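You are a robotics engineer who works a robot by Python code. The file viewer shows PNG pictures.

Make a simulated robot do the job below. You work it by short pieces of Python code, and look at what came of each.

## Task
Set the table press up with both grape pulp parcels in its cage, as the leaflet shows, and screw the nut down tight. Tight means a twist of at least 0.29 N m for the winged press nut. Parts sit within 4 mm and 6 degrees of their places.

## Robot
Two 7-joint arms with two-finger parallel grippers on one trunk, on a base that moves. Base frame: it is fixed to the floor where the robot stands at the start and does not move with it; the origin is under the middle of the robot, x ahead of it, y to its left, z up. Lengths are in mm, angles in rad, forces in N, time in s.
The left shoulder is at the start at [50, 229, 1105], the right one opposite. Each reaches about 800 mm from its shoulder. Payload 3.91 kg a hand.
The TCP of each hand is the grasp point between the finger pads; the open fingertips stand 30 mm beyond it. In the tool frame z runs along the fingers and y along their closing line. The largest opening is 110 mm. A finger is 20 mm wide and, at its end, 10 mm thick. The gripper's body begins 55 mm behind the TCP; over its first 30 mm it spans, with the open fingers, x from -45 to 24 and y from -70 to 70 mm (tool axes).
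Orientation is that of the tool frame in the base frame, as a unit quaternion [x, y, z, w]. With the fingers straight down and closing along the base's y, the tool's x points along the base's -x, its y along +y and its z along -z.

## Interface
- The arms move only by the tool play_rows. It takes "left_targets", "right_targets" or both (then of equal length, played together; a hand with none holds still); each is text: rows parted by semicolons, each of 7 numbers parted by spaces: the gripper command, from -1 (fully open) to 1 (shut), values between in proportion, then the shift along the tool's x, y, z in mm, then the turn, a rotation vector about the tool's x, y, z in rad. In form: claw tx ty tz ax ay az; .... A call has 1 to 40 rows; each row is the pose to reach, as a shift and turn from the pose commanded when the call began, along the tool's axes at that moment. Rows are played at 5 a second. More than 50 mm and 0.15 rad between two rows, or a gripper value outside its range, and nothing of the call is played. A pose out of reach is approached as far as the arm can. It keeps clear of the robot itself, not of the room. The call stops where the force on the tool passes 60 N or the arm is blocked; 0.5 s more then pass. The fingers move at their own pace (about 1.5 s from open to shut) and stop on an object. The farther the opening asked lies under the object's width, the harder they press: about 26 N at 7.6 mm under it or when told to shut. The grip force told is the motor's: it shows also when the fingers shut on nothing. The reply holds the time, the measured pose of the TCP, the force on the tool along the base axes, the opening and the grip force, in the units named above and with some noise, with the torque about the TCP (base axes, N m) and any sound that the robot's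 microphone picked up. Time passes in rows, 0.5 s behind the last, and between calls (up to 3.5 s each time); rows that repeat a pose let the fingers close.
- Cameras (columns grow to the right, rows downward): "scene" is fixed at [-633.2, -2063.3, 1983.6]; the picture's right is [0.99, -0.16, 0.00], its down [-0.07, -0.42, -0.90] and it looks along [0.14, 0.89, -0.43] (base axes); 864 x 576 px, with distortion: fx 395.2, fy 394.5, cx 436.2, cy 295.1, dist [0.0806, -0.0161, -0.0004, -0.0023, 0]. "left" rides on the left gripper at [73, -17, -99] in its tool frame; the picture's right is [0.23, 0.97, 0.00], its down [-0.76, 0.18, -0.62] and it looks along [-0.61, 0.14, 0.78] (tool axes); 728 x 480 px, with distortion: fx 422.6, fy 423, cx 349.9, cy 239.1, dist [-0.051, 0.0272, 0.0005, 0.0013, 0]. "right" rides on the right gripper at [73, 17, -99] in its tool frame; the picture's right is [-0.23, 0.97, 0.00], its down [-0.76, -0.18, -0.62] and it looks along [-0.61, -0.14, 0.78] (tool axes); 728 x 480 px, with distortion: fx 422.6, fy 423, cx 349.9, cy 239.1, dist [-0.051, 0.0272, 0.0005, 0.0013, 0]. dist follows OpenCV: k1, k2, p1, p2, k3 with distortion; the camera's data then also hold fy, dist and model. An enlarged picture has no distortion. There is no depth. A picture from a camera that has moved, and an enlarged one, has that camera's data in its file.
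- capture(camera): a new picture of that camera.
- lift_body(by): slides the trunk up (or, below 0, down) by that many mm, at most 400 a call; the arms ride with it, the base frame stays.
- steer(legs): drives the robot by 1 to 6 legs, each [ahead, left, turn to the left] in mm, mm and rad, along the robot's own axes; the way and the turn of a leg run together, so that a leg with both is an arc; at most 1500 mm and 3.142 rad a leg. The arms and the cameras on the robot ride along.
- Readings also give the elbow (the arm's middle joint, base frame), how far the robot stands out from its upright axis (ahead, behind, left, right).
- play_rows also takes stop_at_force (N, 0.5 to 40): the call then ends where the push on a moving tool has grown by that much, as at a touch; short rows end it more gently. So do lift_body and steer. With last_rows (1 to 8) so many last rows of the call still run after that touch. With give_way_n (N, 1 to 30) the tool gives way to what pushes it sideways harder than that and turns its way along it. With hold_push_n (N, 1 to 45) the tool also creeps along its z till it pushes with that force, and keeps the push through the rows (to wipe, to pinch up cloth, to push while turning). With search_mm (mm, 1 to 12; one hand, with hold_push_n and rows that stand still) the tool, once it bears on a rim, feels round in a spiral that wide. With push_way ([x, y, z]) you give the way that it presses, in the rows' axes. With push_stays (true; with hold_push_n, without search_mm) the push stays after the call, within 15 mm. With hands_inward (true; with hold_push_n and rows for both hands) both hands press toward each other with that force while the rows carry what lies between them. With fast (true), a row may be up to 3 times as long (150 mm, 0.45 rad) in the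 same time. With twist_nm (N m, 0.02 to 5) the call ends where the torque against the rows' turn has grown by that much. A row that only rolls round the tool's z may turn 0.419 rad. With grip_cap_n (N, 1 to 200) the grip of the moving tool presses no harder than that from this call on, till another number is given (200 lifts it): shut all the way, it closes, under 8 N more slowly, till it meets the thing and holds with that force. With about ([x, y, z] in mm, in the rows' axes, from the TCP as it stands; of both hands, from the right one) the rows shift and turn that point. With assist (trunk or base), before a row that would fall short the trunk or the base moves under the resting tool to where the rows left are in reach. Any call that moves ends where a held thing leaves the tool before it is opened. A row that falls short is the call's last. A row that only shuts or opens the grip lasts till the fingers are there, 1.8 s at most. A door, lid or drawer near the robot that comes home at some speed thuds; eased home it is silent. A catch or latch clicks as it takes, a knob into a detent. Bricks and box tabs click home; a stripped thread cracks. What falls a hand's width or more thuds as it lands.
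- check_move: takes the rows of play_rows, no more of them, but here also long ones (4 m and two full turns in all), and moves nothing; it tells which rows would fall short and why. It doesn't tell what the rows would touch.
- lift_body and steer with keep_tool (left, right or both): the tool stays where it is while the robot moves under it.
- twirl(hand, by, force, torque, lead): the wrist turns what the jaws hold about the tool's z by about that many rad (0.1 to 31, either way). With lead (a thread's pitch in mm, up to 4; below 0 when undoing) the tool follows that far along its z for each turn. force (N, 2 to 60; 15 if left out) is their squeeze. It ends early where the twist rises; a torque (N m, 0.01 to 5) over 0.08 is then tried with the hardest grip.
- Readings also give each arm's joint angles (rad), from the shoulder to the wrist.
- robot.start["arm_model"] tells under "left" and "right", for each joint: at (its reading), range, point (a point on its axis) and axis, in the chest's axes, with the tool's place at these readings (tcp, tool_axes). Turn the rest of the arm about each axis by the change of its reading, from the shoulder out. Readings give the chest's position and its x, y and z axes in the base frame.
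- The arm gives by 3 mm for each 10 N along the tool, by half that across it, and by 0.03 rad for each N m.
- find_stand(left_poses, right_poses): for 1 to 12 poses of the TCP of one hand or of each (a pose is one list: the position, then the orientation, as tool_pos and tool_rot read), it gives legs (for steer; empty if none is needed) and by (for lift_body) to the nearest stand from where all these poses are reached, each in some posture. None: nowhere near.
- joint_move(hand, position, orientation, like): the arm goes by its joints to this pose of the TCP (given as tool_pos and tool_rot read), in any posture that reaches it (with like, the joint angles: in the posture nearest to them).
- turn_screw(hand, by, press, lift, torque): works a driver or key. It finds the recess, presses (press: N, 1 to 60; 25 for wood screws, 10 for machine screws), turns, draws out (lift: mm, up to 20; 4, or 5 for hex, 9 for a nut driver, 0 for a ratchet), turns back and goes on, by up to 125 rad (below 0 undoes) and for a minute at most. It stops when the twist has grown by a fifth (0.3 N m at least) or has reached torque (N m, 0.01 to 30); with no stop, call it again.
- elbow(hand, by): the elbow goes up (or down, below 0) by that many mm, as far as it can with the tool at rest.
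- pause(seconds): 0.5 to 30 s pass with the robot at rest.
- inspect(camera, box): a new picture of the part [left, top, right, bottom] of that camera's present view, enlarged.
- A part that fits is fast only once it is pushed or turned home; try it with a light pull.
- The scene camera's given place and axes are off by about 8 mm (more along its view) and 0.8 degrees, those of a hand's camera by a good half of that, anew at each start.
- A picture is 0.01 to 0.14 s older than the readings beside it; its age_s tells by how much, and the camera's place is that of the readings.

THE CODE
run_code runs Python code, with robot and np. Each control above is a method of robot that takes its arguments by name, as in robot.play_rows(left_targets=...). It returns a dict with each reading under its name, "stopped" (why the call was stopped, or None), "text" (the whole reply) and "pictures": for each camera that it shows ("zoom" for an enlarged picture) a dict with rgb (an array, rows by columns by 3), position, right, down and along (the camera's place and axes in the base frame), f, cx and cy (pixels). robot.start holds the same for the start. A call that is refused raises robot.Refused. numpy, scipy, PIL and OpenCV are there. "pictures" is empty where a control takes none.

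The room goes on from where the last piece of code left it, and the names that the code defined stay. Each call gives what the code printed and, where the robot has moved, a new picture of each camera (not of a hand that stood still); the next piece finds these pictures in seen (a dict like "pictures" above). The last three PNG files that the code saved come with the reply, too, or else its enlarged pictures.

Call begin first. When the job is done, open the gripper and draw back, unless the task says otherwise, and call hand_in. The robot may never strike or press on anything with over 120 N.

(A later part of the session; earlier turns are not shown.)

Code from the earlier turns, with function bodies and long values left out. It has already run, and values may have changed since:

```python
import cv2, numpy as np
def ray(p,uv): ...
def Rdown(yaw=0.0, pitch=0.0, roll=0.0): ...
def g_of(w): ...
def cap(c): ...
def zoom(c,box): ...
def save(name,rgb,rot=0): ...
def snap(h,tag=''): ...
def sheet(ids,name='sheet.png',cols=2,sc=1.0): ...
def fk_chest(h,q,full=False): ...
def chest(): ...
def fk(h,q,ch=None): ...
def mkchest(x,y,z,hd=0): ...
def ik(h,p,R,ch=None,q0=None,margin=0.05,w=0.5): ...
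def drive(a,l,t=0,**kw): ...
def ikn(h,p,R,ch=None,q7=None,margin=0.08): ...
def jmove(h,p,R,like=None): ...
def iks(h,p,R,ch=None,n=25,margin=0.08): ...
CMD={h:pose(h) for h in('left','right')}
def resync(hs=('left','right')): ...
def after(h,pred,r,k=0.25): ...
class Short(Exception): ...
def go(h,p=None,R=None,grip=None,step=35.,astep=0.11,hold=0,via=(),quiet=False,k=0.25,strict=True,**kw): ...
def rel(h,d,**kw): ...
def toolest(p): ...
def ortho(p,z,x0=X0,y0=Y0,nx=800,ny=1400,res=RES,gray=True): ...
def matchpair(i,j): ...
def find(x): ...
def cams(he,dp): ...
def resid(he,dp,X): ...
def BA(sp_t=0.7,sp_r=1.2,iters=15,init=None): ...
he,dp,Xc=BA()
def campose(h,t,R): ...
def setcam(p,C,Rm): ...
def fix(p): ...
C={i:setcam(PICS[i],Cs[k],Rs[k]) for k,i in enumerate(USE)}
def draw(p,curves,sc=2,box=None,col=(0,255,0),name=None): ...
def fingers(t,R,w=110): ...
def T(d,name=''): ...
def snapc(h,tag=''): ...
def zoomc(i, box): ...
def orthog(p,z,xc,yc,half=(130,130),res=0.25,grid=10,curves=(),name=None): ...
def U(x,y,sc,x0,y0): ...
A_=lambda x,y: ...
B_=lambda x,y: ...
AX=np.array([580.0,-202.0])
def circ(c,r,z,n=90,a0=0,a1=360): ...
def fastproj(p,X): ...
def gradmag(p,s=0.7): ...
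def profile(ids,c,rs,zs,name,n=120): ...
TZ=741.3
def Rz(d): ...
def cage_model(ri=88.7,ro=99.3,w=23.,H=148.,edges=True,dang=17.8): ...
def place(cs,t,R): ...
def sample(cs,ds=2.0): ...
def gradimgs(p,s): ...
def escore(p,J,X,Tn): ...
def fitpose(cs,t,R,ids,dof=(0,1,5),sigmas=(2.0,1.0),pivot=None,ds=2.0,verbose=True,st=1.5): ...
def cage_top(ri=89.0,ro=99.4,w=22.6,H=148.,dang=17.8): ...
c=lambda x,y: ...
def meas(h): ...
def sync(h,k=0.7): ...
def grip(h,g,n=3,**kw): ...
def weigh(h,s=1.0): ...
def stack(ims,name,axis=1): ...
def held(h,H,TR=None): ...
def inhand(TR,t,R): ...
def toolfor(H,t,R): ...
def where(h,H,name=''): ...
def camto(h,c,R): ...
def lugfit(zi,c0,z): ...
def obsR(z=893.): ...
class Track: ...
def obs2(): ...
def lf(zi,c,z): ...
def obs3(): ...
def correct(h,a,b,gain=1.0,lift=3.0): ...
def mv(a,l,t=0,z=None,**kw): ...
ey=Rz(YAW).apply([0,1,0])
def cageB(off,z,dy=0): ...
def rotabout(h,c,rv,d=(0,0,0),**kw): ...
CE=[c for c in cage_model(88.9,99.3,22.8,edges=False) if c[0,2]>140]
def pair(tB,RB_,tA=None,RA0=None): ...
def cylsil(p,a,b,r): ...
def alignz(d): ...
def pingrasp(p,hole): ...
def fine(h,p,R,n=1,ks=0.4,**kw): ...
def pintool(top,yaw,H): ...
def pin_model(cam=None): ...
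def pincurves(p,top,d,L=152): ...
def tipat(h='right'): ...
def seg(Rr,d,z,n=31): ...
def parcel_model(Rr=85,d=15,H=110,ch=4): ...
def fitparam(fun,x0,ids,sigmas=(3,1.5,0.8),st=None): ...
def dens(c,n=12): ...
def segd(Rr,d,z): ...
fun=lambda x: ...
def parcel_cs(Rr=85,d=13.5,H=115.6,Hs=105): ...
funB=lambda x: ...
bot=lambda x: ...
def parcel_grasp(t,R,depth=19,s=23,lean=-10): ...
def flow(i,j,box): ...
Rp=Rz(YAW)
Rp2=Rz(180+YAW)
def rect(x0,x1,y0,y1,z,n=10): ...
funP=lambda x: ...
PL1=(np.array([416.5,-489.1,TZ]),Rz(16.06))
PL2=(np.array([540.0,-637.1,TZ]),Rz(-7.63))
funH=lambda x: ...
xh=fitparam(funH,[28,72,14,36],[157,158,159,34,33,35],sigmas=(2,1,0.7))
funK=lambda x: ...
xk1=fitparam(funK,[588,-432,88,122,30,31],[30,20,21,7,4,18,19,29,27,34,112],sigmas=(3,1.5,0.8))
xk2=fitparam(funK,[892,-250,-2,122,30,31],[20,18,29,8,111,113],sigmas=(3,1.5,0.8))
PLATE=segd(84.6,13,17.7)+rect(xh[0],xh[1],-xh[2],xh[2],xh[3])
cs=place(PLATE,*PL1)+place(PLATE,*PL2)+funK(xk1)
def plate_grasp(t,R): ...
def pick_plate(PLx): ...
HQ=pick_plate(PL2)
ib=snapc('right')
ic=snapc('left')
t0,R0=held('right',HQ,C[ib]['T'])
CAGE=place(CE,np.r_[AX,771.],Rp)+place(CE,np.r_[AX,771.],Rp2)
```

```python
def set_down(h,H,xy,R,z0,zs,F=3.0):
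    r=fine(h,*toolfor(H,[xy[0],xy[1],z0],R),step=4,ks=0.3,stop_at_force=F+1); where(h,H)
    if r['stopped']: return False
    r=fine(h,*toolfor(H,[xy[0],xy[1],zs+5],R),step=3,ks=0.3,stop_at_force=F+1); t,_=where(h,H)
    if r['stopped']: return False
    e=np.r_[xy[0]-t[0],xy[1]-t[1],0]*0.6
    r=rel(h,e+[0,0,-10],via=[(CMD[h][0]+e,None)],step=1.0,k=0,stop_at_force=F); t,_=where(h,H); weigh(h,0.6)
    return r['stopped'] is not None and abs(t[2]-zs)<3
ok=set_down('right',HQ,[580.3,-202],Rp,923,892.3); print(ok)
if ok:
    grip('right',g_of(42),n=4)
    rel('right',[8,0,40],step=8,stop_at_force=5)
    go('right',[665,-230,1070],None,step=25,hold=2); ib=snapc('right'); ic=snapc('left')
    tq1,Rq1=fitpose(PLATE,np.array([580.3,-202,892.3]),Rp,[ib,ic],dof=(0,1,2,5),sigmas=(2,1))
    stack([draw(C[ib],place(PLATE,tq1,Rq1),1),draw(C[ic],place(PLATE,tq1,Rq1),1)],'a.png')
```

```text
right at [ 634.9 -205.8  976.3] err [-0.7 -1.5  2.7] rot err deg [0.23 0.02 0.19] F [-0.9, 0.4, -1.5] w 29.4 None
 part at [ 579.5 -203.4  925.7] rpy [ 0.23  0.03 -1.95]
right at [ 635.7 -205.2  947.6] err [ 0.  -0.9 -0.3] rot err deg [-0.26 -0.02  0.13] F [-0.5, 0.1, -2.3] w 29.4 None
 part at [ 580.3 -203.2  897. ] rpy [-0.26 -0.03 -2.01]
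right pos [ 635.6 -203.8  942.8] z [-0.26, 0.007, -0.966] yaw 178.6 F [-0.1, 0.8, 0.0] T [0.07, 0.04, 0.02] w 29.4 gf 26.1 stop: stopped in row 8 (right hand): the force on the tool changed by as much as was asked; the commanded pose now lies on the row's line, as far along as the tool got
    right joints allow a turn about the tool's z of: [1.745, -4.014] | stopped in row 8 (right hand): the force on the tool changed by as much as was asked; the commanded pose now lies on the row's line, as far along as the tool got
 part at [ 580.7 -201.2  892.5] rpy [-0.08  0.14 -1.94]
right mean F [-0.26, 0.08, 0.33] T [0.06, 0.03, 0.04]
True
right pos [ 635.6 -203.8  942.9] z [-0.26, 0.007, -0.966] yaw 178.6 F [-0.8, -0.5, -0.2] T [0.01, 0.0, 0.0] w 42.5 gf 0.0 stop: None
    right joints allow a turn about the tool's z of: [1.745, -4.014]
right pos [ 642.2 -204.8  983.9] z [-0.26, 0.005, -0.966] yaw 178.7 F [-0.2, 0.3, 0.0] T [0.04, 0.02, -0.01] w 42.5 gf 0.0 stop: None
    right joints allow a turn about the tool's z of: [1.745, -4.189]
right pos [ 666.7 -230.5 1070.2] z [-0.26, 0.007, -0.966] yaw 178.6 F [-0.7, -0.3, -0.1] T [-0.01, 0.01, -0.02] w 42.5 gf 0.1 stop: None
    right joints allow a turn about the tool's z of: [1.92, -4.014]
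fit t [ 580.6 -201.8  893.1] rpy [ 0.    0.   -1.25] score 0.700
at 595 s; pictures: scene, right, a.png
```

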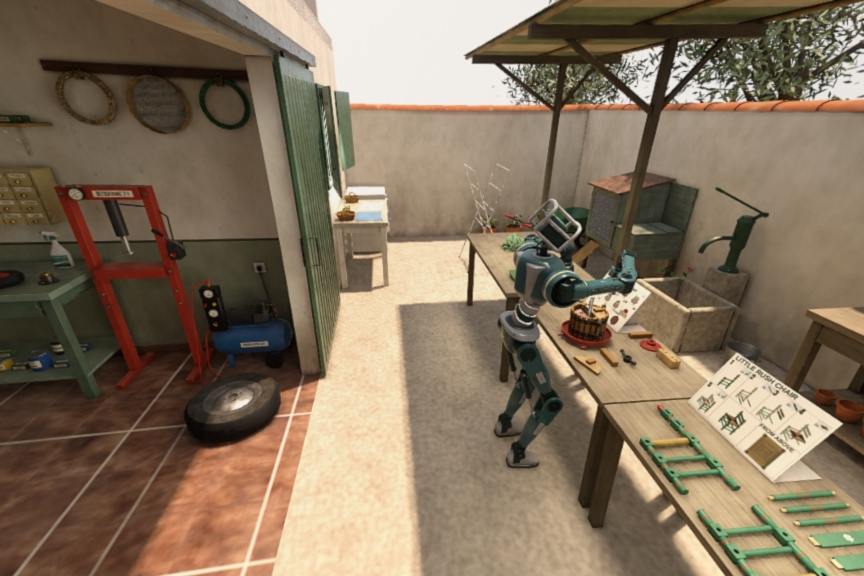

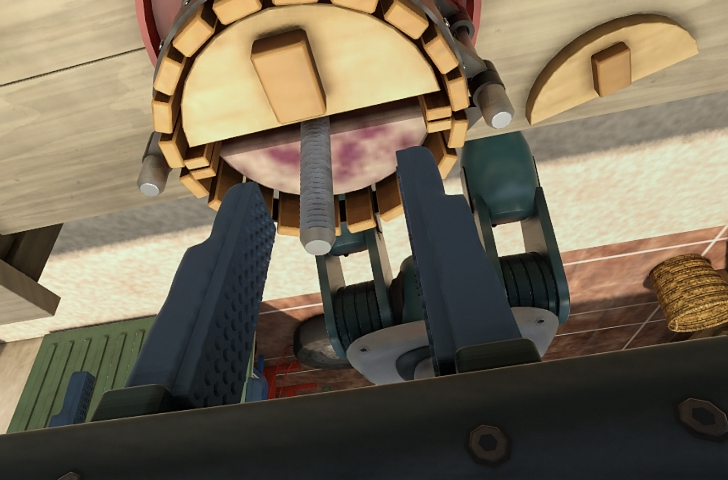

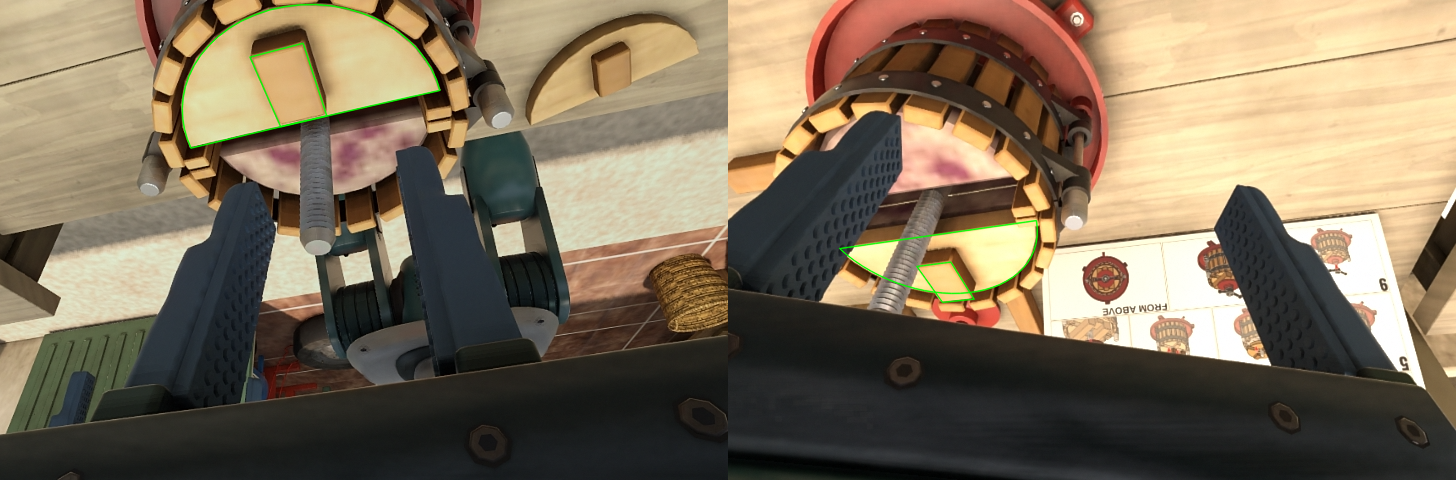

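```python
go('right',[620,-470,1040],Rdown(190,10),quiet=True)
go('left',[580,20,1090],Rdown(90,0),quiet=True)
go('left',[720,-110,1075],Rdown(205,8),hold=2,quiet=True)
go('right',[520,-500,950],Rdown(196,15),quiet=True)
HQ=pick_plate(PL1)
```

```text
right at [ 469.  -472.2  819.7] err [-1.1  1.5  1.8] rot err deg [ 0.14 -0.15  0.06] F [0.9, -0.4, -0.1] w 55.4 None
right at [ 470.4 -474.2  792.3] err [ 0.3 -0.5 -0.6] rot err deg [ 0.09 -0.18  0.12] F [0.2, 0.3, 0.0] w 55.4 None
right pos [ 469.1 -475.   792.6] z [-0.244, -0.071, -0.967] yaw -163.9 F [0.3, 0.6, -0.1] T [0.0, 0.02, -0.02] w 35.4 gf 0.1 stop: None
    right joints allow a turn about the tool's z of: [2.094, -4.014]
right pos [ 469.1 -474.9  792.6] z [-0.244, -0.071, -0.967] yaw -163.9 F [-0.4, 0.2, 0.0] T [0.01, -0.04, -0.02] w 29.7 gf 26.2 stop: None
    right joints allow a turn about the tool's z of: [2.094, -4.014]
fit t [ 415.5 -487.9  741.3] rpy [ 0.    0.   15.47] score 0.275
right pos [ 469.7 -475.   821. ] z [-0.244, -0.071, -0.967] yaw -163.9 F [-0.2, -0.4, -2.2] T [0.0, -0.03, 0.01] w 29.7 gf 26.1 stop: None
    right joints allow a turn about the tool's z of: [2.094, -4.014]
right mean F [0.09, -0.15, -1.04] T [0.02, -0.02, 0.0]
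at 616 s; pictures: scene, right, left, a.png
```

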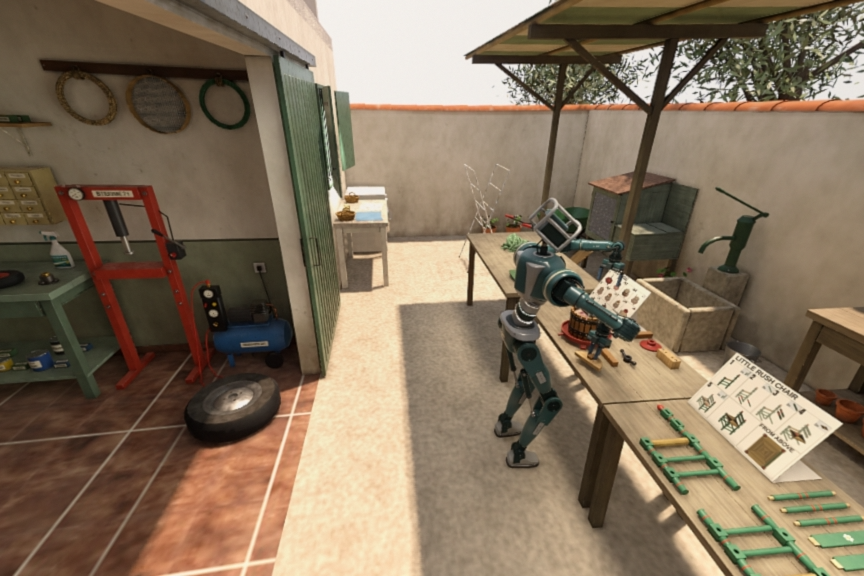

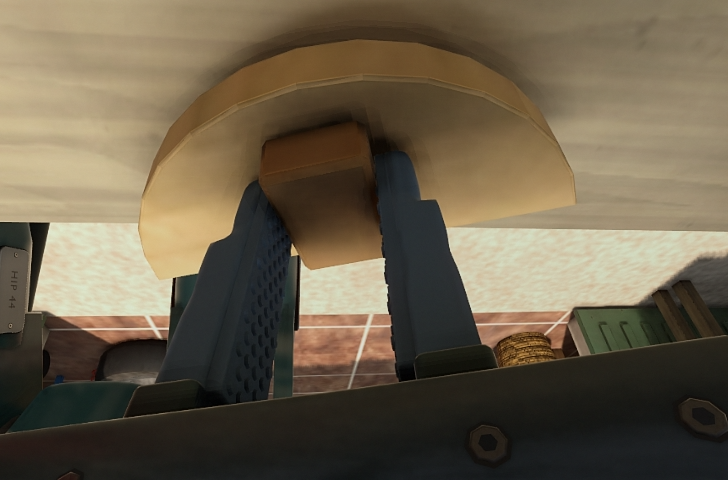

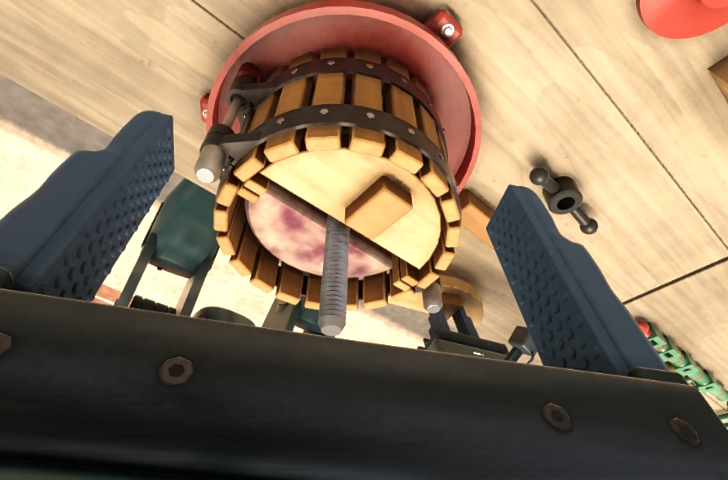

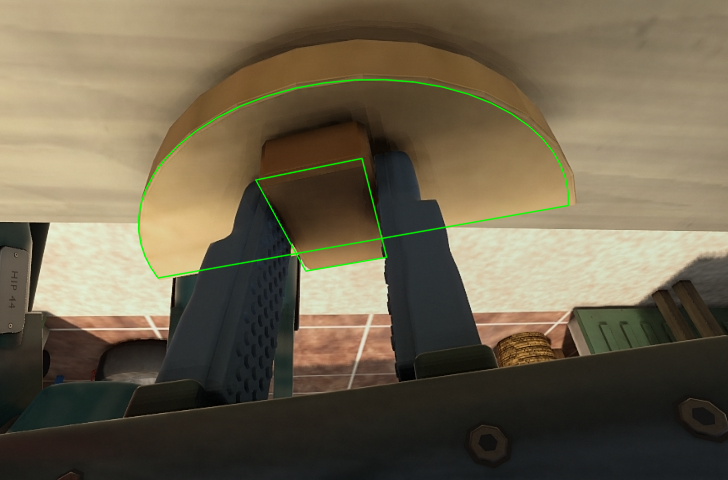

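```python
gp,Rg=plate_grasp(np.zeros(3),Rz(0)); HQ=inhand((gp+[-1.0,0,-0.3],Rg),np.zeros(3),Rz(0))
go('right',*toolfor(HQ,[480,-500,950],Rz(16)),step=25,quiet=True)
go('right',*toolfor(HQ,[540,-470,950],Rz(100)),step=25,quiet=True)
go('right',*toolfor(HQ,[560,-430,950],Rp2),step=25,quiet=True)
go('right',*toolfor(HQ,[560,-202,950],Rp2),step=25)
fine('right',*toolfor(HQ,[578.5,-202,930],Rp2),step=5,stop_at_force=4)
ib=snapc('right'); ic=snapc('left')
t0,R0=held('right',HQ,C[ib]['T']); print(t0,R0.as_euler('xyz',degrees=True))
stack([draw(C[ib],place(PLATE,t0,R0)+CAGE,1),draw(C[ic],place(PLATE,t0,R0),2,(170,120,520,360))],'a.png')
```

```text
right pos [ 504.6 -201.1  999.9] z [0.26, -0.011, -0.966] yaw -2.4 F [0.8, -1.2, -1.9] T [0.01, -0.01, 0.03] w 29.7 gf 25.9 stop: None
    right joints allow a turn about the tool's z of: [4.363, -1.92]
right at [ 525.6 -199.4  981.2] err [ 1.8  0.6 -0. ] rot err deg [ 0.01 -0.05  0.26] F [-0.4, 0.2, -2.1] w 29.7 None
[ 580.35 -201.19  930.01] [ -0.01   0.05 178.12]
at 629 s; pictures: scene, right, a.png
```

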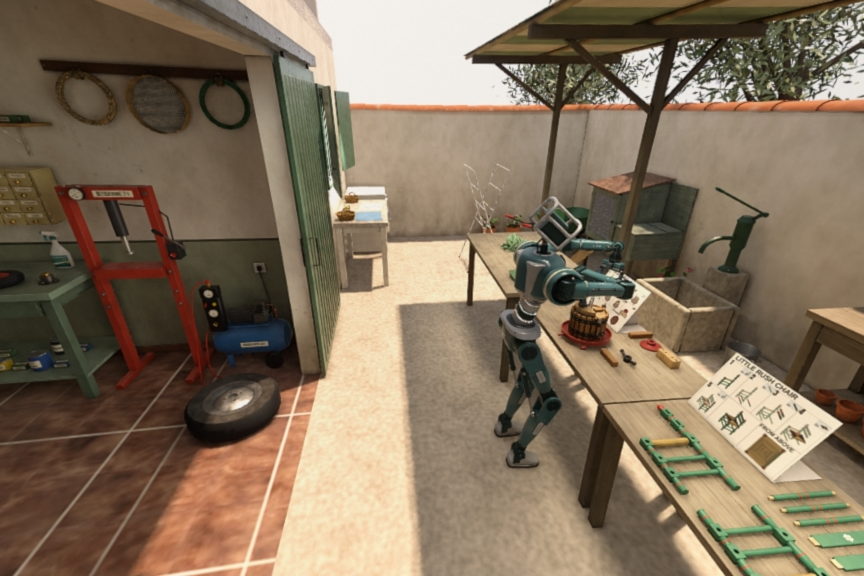

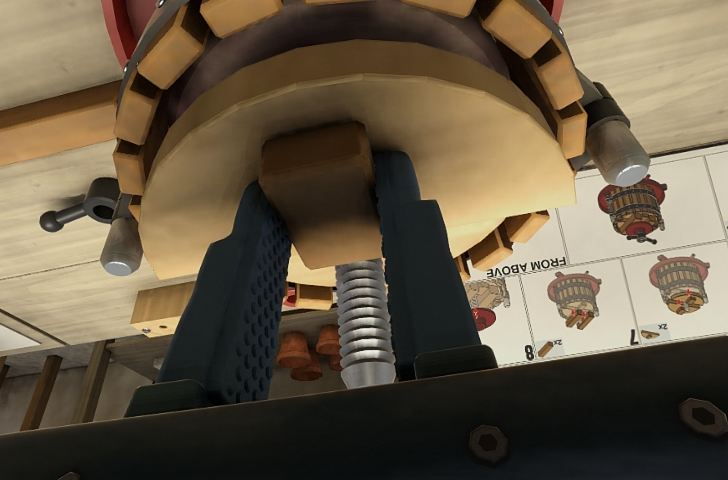

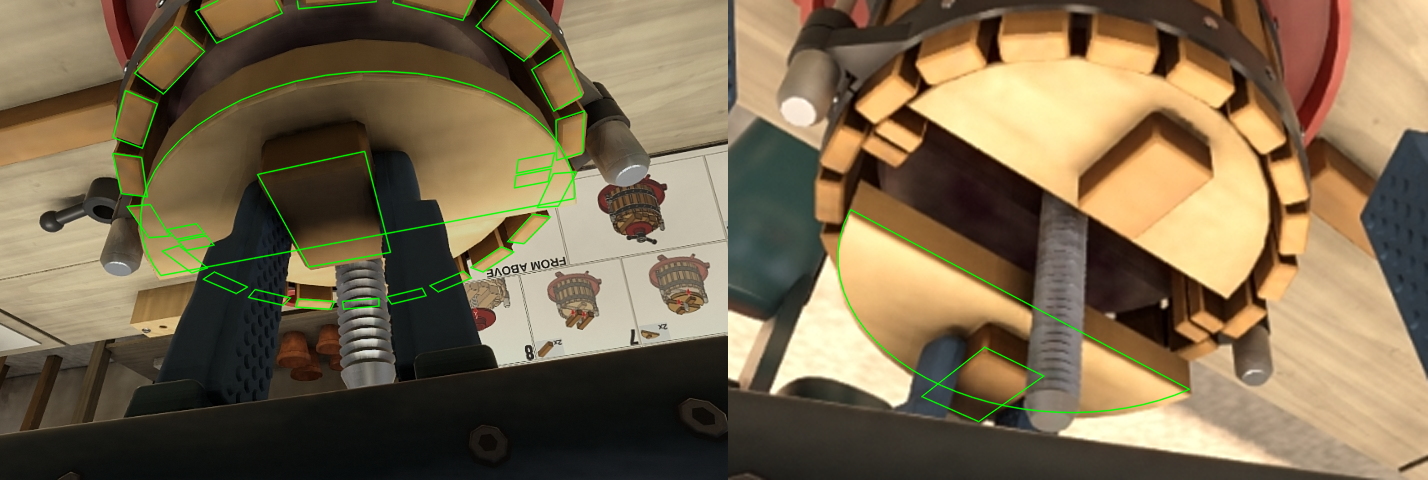

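```python
ok=set_down('right',HQ,[578.9,-202],Rp2,923,892.3); print(ok)
if ok:
    grip('right',g_of(42),n=4)
    rel('right',[-8,0,40],step=8,stop_at_force=5)
    go('right',[505,-225,1070],None,step=25,hold=2); ib=snapc('right'); ic=snapc('left')
    tq2,Rq2=fitpose(PLATE,np.array([579.7,-202,892.5]),Rp2,[ib,ic],dof=(0,1,2,5),sigmas=(2,1))
    tq1,Rq1=fitpose(PLATE,tq1,Rq1,[ib,ic],dof=(0,1,2,5),sigmas=(2,1))
    cs=place(PLATE,tq1,Rq1)+place(PLATE,tq2,Rq2)
    stack([draw(C[ib],cs,1),draw(C[ic],cs,1)],'a.png')
```

```text
right at [ 524.9 -199.9  974.2] err [ 0.7  0.1 -0.1] rot err deg [0.02 0.01 0.1 ] F [0.7, -0.5, -0.9] w 29.7 None
 part at [ 579.6 -201.8  922.9] rpy [ -0.02  -0.01 177.96]
right at [ 524.2 -198.4  949. ] err [0.  1.5 0.4] rot err deg [ 0.04 -0.03  0.2 ] F [0.8, -0.6, -1.0] w 29.7 None
 part at [ 579.  -200.2  897.7] rpy [ -0.04   0.03 178.06]
right pos [ 523.8 -200.8  944. ] z [0.258, -0.008, -0.966] yaw -2.0 F [-0.1, -1.2, 0.4] T [-0.04, 0.04, -0.01] w 29.7 gf 26.4 stop: stopped in row 10 (right hand): the force on the tool changed by as much as was asked; the commanded pose now lies on the row's line, as far along as the tool got
    right joints allow a turn about the tool's z of: [4.538, -1.92] | stopped in row 10 (right hand): the force on the tool changed by as much as was asked; the commanded pose now lies on the row's line, as far along as the tool got
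 part at [ 579.7 -202.5  892.1] rpy [ -0.01  -0.02 178.01]
right mean F [-0.02, -0.06, 0.16] T [-0.01, 0.02, -0.01]
True
right pos [ 523.8 -200.8  944. ] z [0.258, -0.008, -0.966] yaw -2.0 F [-0.4, 0.5, -0.4] T [-0.01, -0.06, -0.06] w 42.3 gf 0.0 stop: None
    right joints allow a turn about the tool's z of: [4.538, -1.92]
right pos [ 516.3 -201.   980.8] z [0.258, -0.008, -0.966] yaw -2.0 F [0.5, -0.1, -0.2] T [0.03, 0.03, -0.01] w 42.3 gf 0.0 stop: None
    right joints allow a turn about the tool's z of: [4.363, -1.92]
right pos [ 506.5 -224.9 1070.2] z [0.258, -0.008, -0.966] yaw -2.0 F [0.8, 0.1, -0.2] T [-0.03, -0.03, 0.0] w 42.3 gf 0.1 stop: None
    right joints allow a turn about the tool's z of: [4.189, -1.745]
fit t [ 580.1 -202.5  894.1] rpy [  0.     0.   177.63] score 0.603
fit t [ 579.8 -202.   894.1] rpy [ 0.    0.   -1.13] score 0.664
at 640 s; pictures: scene, right, a.png
```

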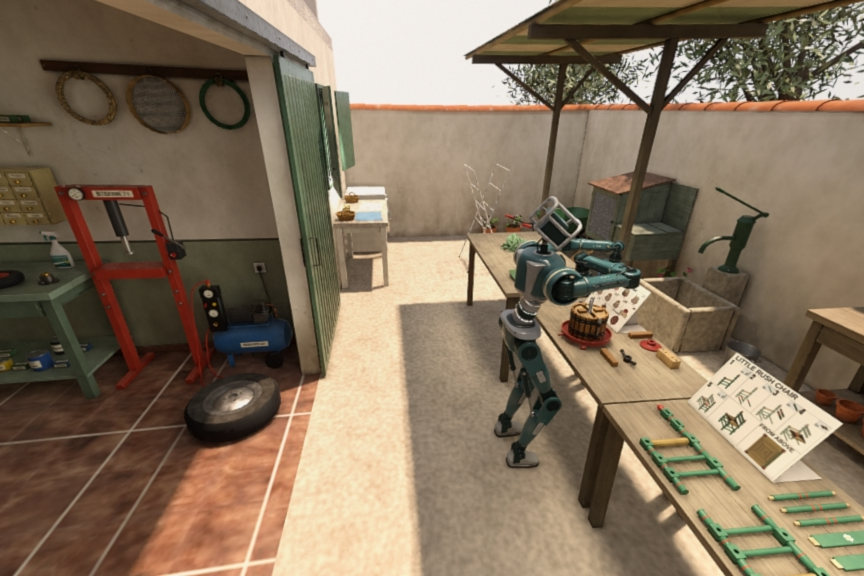

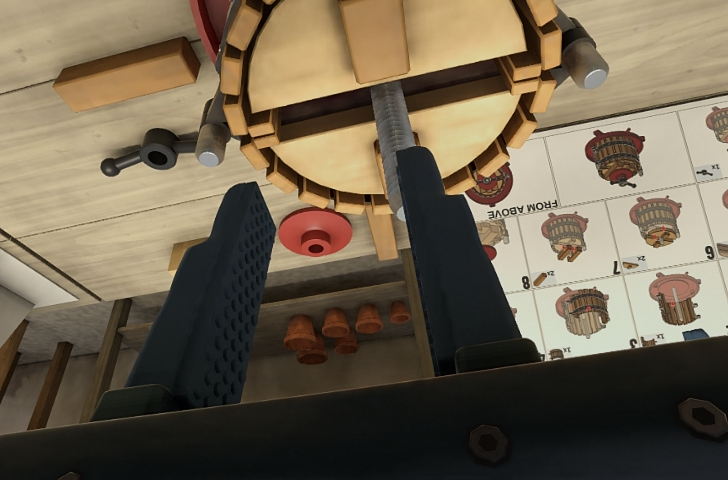

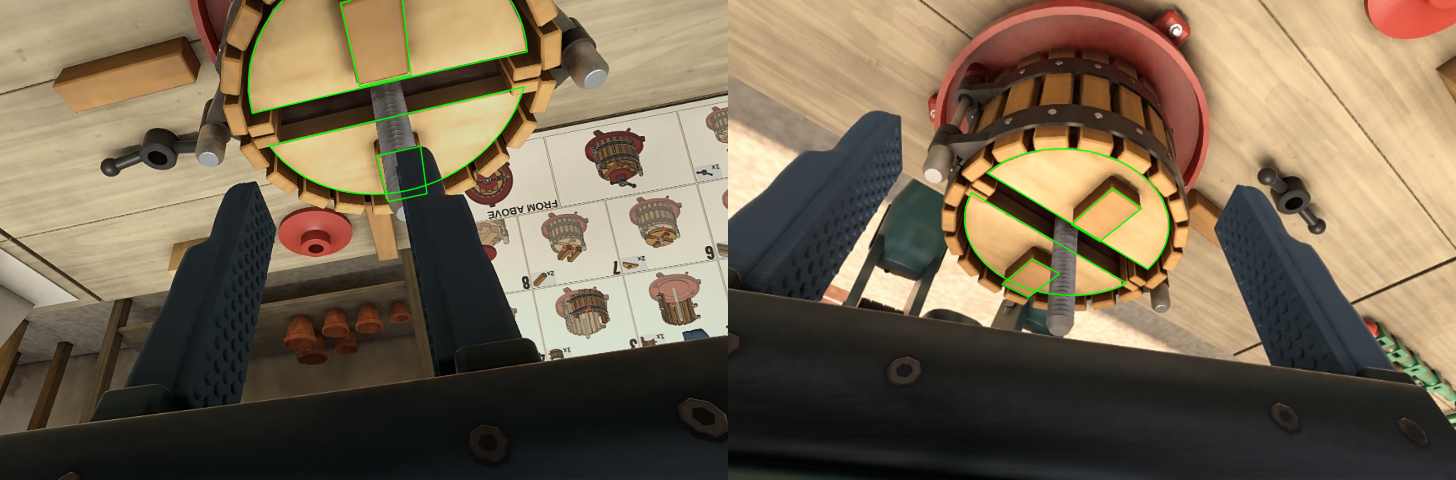

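```python
go('right',[520,-430,1070],Rdown(-40,0),quiet=True)
go('left',[700,-60,1080],Rdown(100,0),quiet=True)
go('left',[720,-130,1060],Rdown(10,10),hold=3,strict=False); il=snapc('left')
```

```text
left pos [ 720.2 -129.6 1058.2] z [0.169, 0.037, -0.985] yaw 10.1 F [-1.0, -0.1, -0.6] T [-0.03, -0.01, -0.01] w 109.7 gf 0.1 stop: None
    left joints allow a turn about the tool's z of: [1.047, -5.061]
at 649 s; pictures: scene, right, left
```

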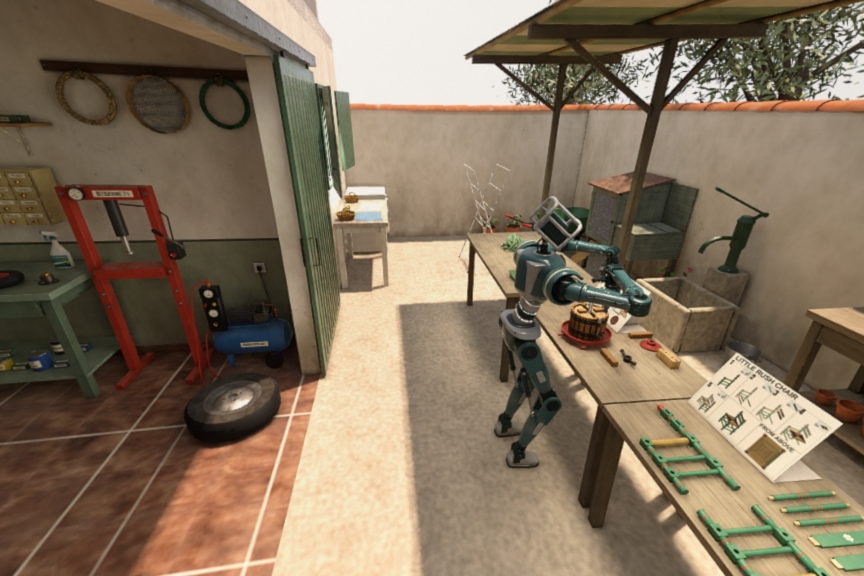

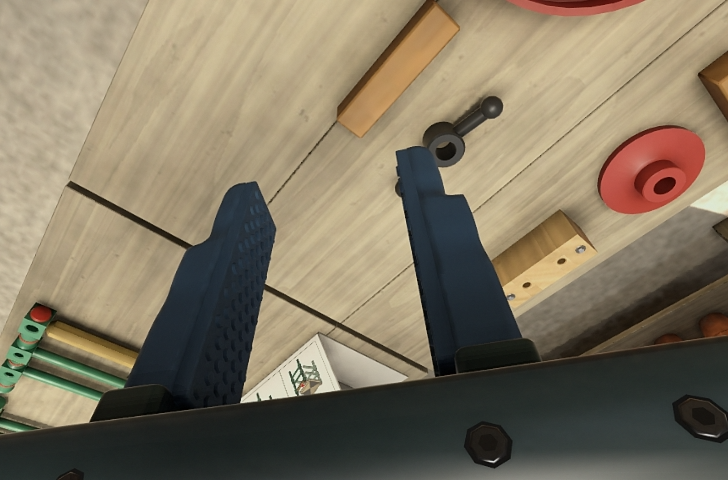

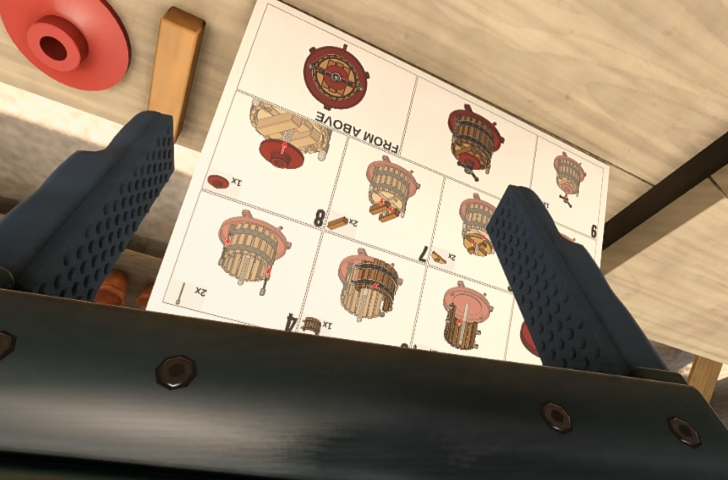

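```python
z=zoomc(il,[290,35,382,120])
# leaflet plane from triangulated features
Xl=Xc[(Xc[:,0]>790)&(Xc[:,0]<930)&(Xc[:,1]>-190)&(Xc[:,1]<170)&(Xc[:,2]>760)]
for it in range(6):
    c=Xl.mean(0); n=np.linalg.svd(Xl-c)[2][2]; dd=(Xl-c)@n; Xl=Xl[np.abs(dd)<max(1,2*dd.std())]
print(c,n,len(Xl))
n=n*np.sign(n[2]); e1=np.cross(n,[0,0,1]); e1/=np.linalg.norm(e1); e1*=-np.sign(e1[1]); e2=np.cross(n,e1); e2*=np.sign(e2[2])
o,d=ray(C[il],(336,76)); c0=o+d*((c-o)@n)/(d@n)
g=np.arange(-500,500)*0.07; G=c0+g[None,:,None]*e1-g[:,None,None]*e2
u,v=fastproj(C[z],G.reshape(-1,3)); im=cv2.remap(np.ascontiguousarray(C[z]['rgb']).astype(np.uint8),u.reshape(1000,1000).astype(np.float32),v.reshape(1000,1000).astype(np.float32),cv2.INTER_CUBIC)
save('a.png',im)
```

```text
[829.67 -24.89 805.05] [ 0.86 -0.04 -0.5 ] 112
at 649 s; pictures: a.png
```

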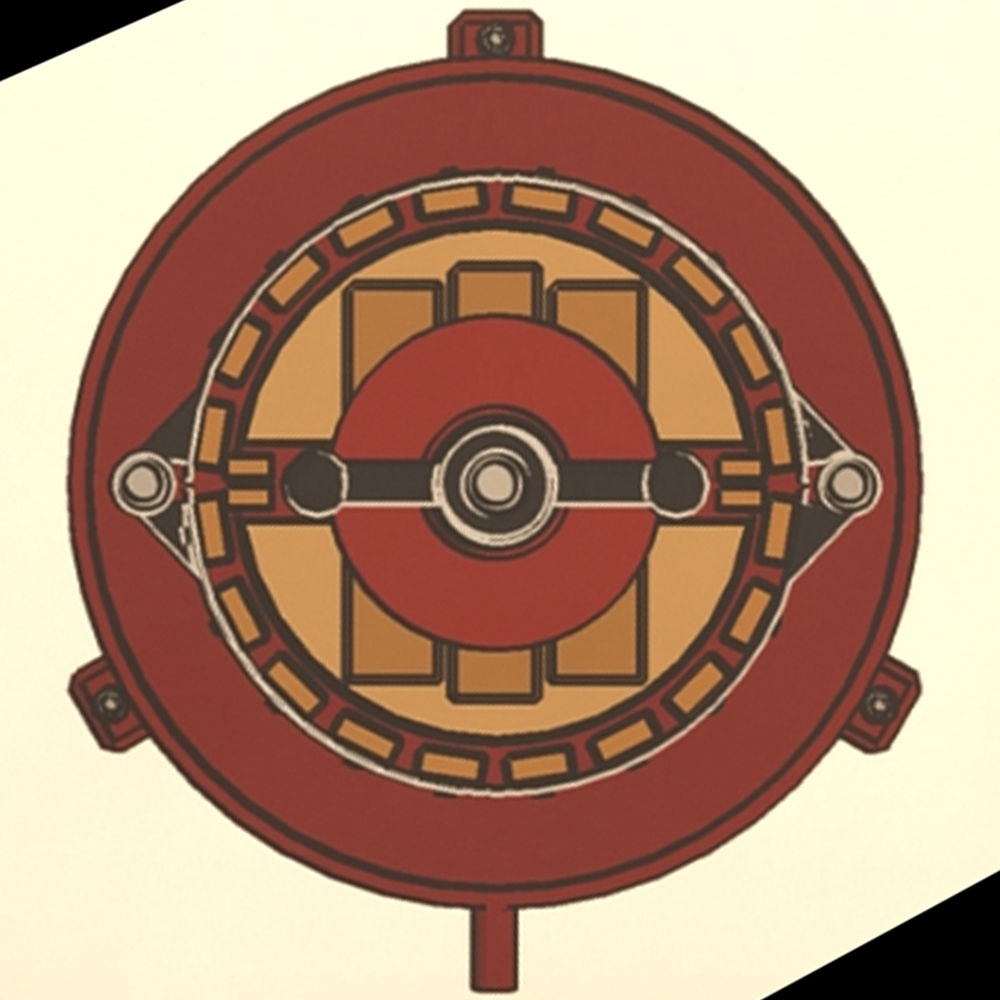

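```python
print('leaflet corner'); T({8:(216,182),9:(193,270),11:(184,-0+3)} if 0 else {8:(216,182),9:(193,270),21:(119,106)})
BLK=rect(-65,65,-15.3,15.3,29.6)
K1=(np.array([587.7,-438.5,TZ]),Rz(87.45)); K2=(np.array([897.5,-249.8,TZ]),Rz(-3.77))
def block_grasp(t,R,lean,off=-45,depth=10.2):
    Rl=Rdown(180,-lean); tip=np.array([off,0,30-depth+10*np.sin(np.radians(lean))]); return t+R.apply(tip-Rl.apply([0,0,30])),R*Rl
go('left',[660,-40,1090],Rdown(100,0),quiet=True)
go('left',[700,-60,1075],Rdown(220,8),hold=2,quiet=True)
gp,Rg=block_grasp(*K1,20); print(gp)
go('right',[570,-520,950],Rdown(-92,-10),quiet=True,grip=g_of(52))
go('right',gp+[0,0,80],Rg,hold=2); i=snapc('right')
K1=fitpose(BLK,*K1,[i,30,20,112],sigmas=(2,1)); gp,Rg=block_grasp(*K1,20)
fine('right',gp+[0,0,22],Rg,step=15)
fine('right',gp,Rg,step=4,stop_at_force=4)
i=snapc('right'); draw(C[i],place(BLK,*K1),1,name='a.png')
```

```text
leaflet corner
 [ 790.  -191.9  744.1] [1.4, 1.0, 0.5]
[ 585.24 -493.71  792.71]
right pos [ 584.9 -493.3  872.2] z [0.01, 0.337, -0.941] yaw -92.5 F [-0.2, -0.2, 0.3] T [0.0, 0.0, 0.0] w 52.3 gf 0.1 stop: None
    right joints allow a turn about the tool's z of: [3.665, -2.269]
fit t [ 587.9 -439.1  741.3] rpy [ 0.    0.   87.51] score 0.551
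right at [ 584.3 -495.7  813.2] err [-1.2 -1.4 -1.5] rot err deg [0.24 0.12 0.11] F [0.0, 0.1, 0.2] w 52.3 None
right at [ 585.9 -493.9  792.9] err [0.4 0.4 0.2] rot err deg [0.23 0.08 0.03] F [0.2, -0.3, -0.3] w 52.3 None
at 664 s; pictures: scene, right, left, a.png
```

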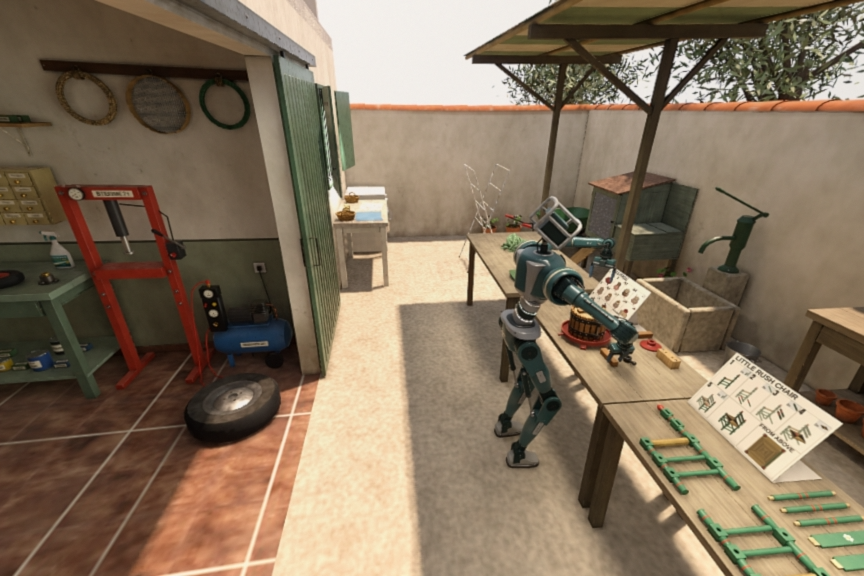

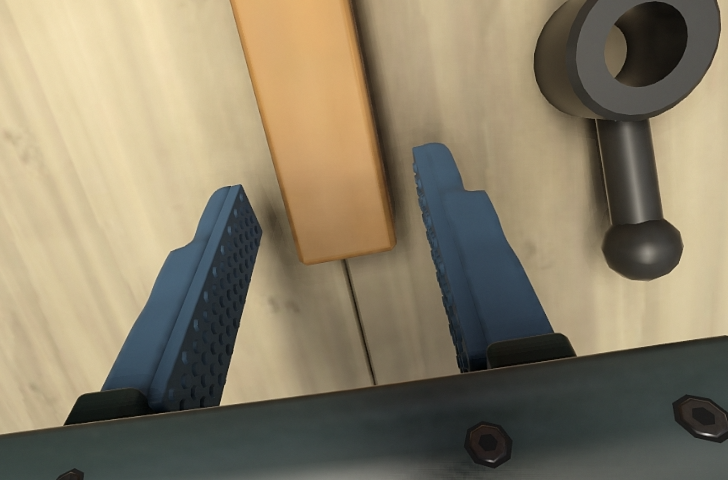

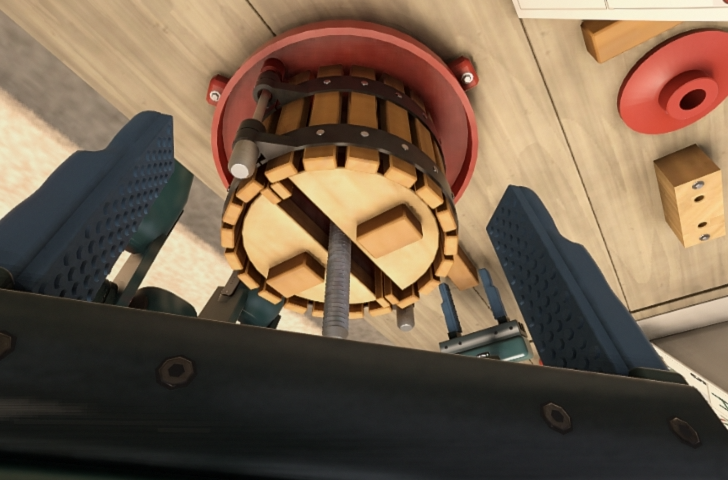

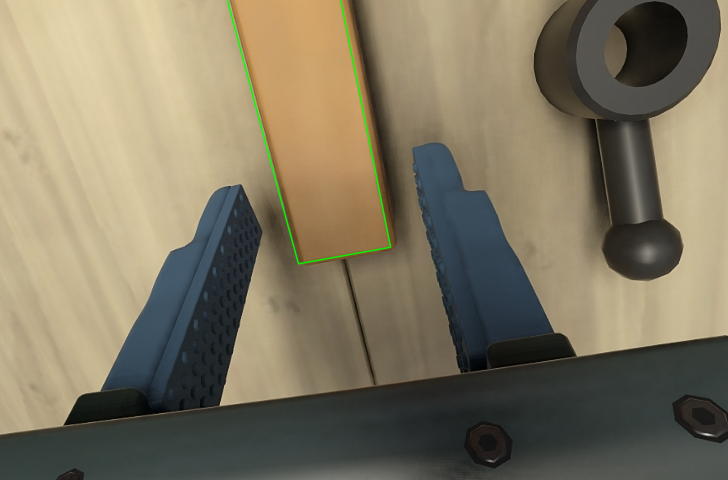

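```python
def grip_block(K,lean):
    grip('right',g_of(36),n=3); grip('right',1.0,n=3)
    ia=snapc('right'); t,R=C[ia]['T']; gp,Rg=block_grasp(*K,lean); e=K[1].inv().apply(t-gp); print('grasp err',e)
    gp0,Rg0=block_grasp(np.zeros(3),Rz(0),lean); H=inhand((gp0+[e[0],0,e[2]],Rg0),np.zeros(3),Rz(0))
    rel('right',[0,0,25],step=6,hold=2); weigh('right'); ib=snapc('right')
    stack([draw(C[ia],place(BLK,*held('right',H,C[ia]['T'])),1),draw(C[ib],place(BLK,*held('right',H,C[ib]['T'])),1)],'a.png'); return H
HK=grip_block(K1,20)
```

```text
right pos [ 585.2 -494.5  792.3] z [0.013, 0.345, -0.938] yaw -92.3 F [0.7, 0.6, 0.4] T [-0.03, 0.02, -0.02] w 36.4 gf 0.0 stop: None
    right joints allow a turn about the tool's z of: [3.84, -2.094]
right pos [ 585.2 -494.4  792.3] z [0.013, 0.345, -0.938] yaw -92.3 F [0.4, 0.1, 0.2] T [-0.01, 0.01, 0.0] w 31.4 gf 25.7 stop: None
    right joints allow a turn about the tool's z of: [3.84, -2.094]
grasp err [ 0.44 -0.45  0.23]
right pos [ 584.4 -494.2  816.3] z [0.014, 0.344, -0.939] yaw -92.5 F [-0.7, 0.6, -0.6] T [-0.04, 0.02, 0.01] w 31.4 gf 26.0 stop: None
    right joints allow a turn about the tool's z of: [3.84, -2.094]
right mean F [-0.1, -0.02, -0.96] T [-0.07, 0.02, 0.0]
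at 669 s; pictures: scene, right, a.png
```

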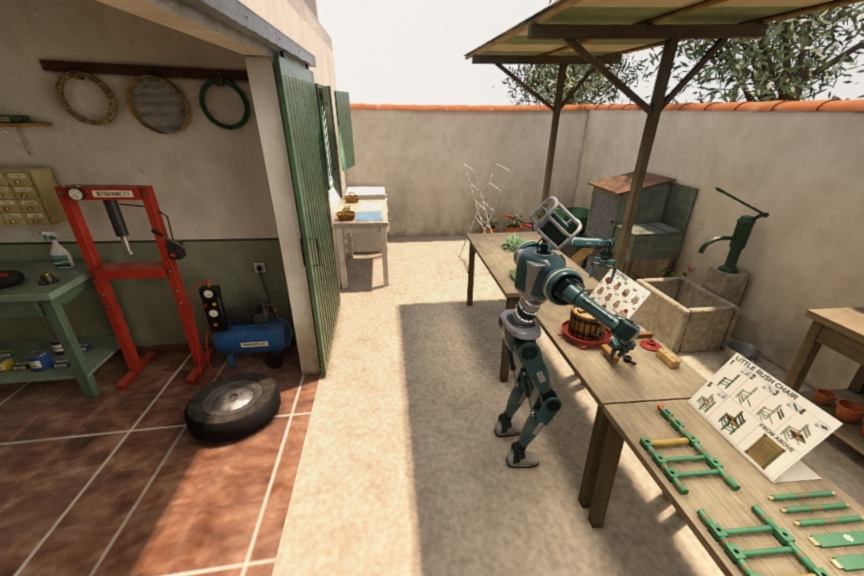

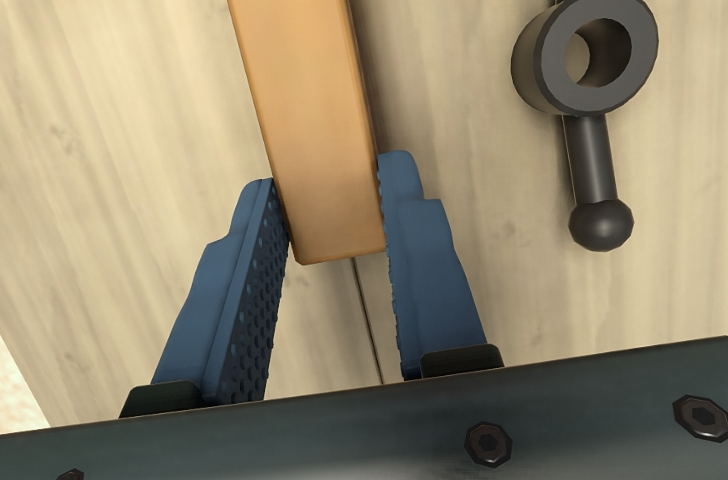

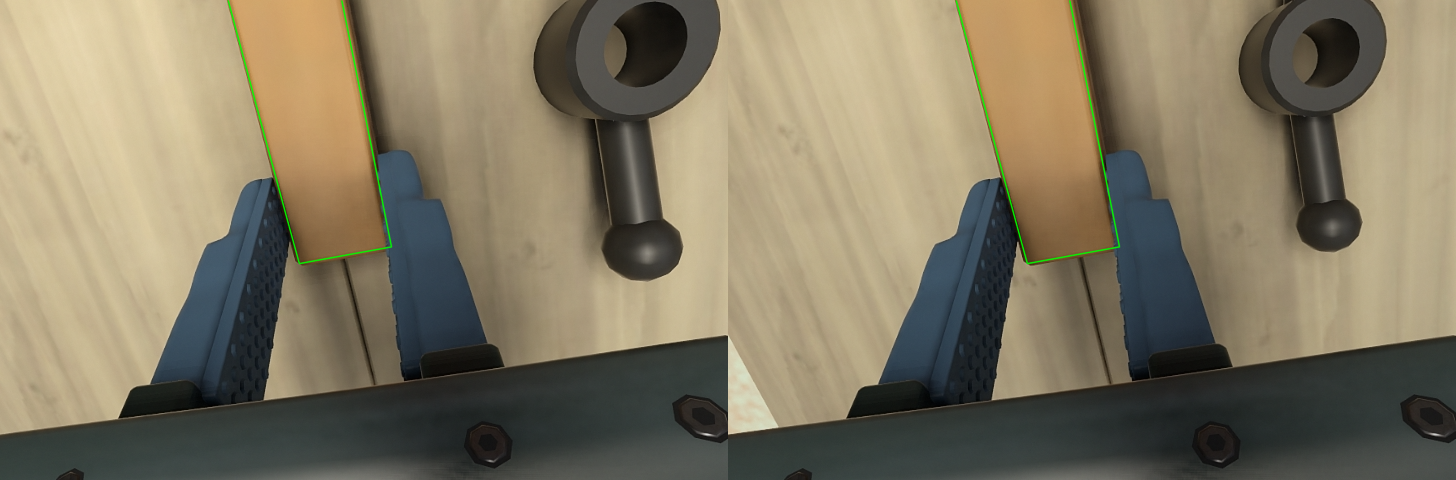

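```python
def blkxy(s): return AX+s*34.2*ey[:2]
go('right',*toolfor(HK,[588,-450,1022],Rz(87.5)),step=25,quiet=True)
go('right',*toolfor(HK,[580,-350,1022],Rp),step=25,quiet=True)
go('right',*toolfor(HK,[*(blkxy(1)+[0,5]),1022],Rp),step=20)
fine('right',*toolfor(HK,[*(blkxy(1)+[0,1]),940],Rp),step=8,stop_at_force=4)
ib=snapc('right'); ic=snapc('left')
t0,R0=held('right',HK,C[ib]['T']); print(t0,R0.as_euler('xyz',degrees=True))
t1,R1=fitpose(BLK,t0,R0,[ib,ic],dof=(0,1,2,4,5),sigmas=(2,1))
stack([draw(C[ib],place(BLK,t1,R1)+place(PLATE,tq2,Rq2),1),draw(C[ic],place(BLK,t1,R1),2,(170,120,520,360))],'a.png')
```

```text
right pos [ 526.2 -159.2 1074.3] z [0.344, -0.015, -0.939] yaw 177.5 F [0.0, -0.1, -1.4] T [0.01, 0.03, 0.02] w 31.4 gf 25.5 stop: None
    right joints allow a turn about the tool's z of: [1.047, -4.887]
right at [ 526.4 -164.8  991.1] err [-0.1 -0.  -0.5] rot err deg [-0.04  0.    0.04] F [-0.4, 0.1, -0.9] w 31.4 None
[ 581.13 -166.83  939.45] [-0.04  0.   -2.1 ]
fit t [ 580.7 -166.7  940.9] rpy [-0.06  0.33 -2.51] score 0.457
at 681 s; pictures: scene, right, a.png
```

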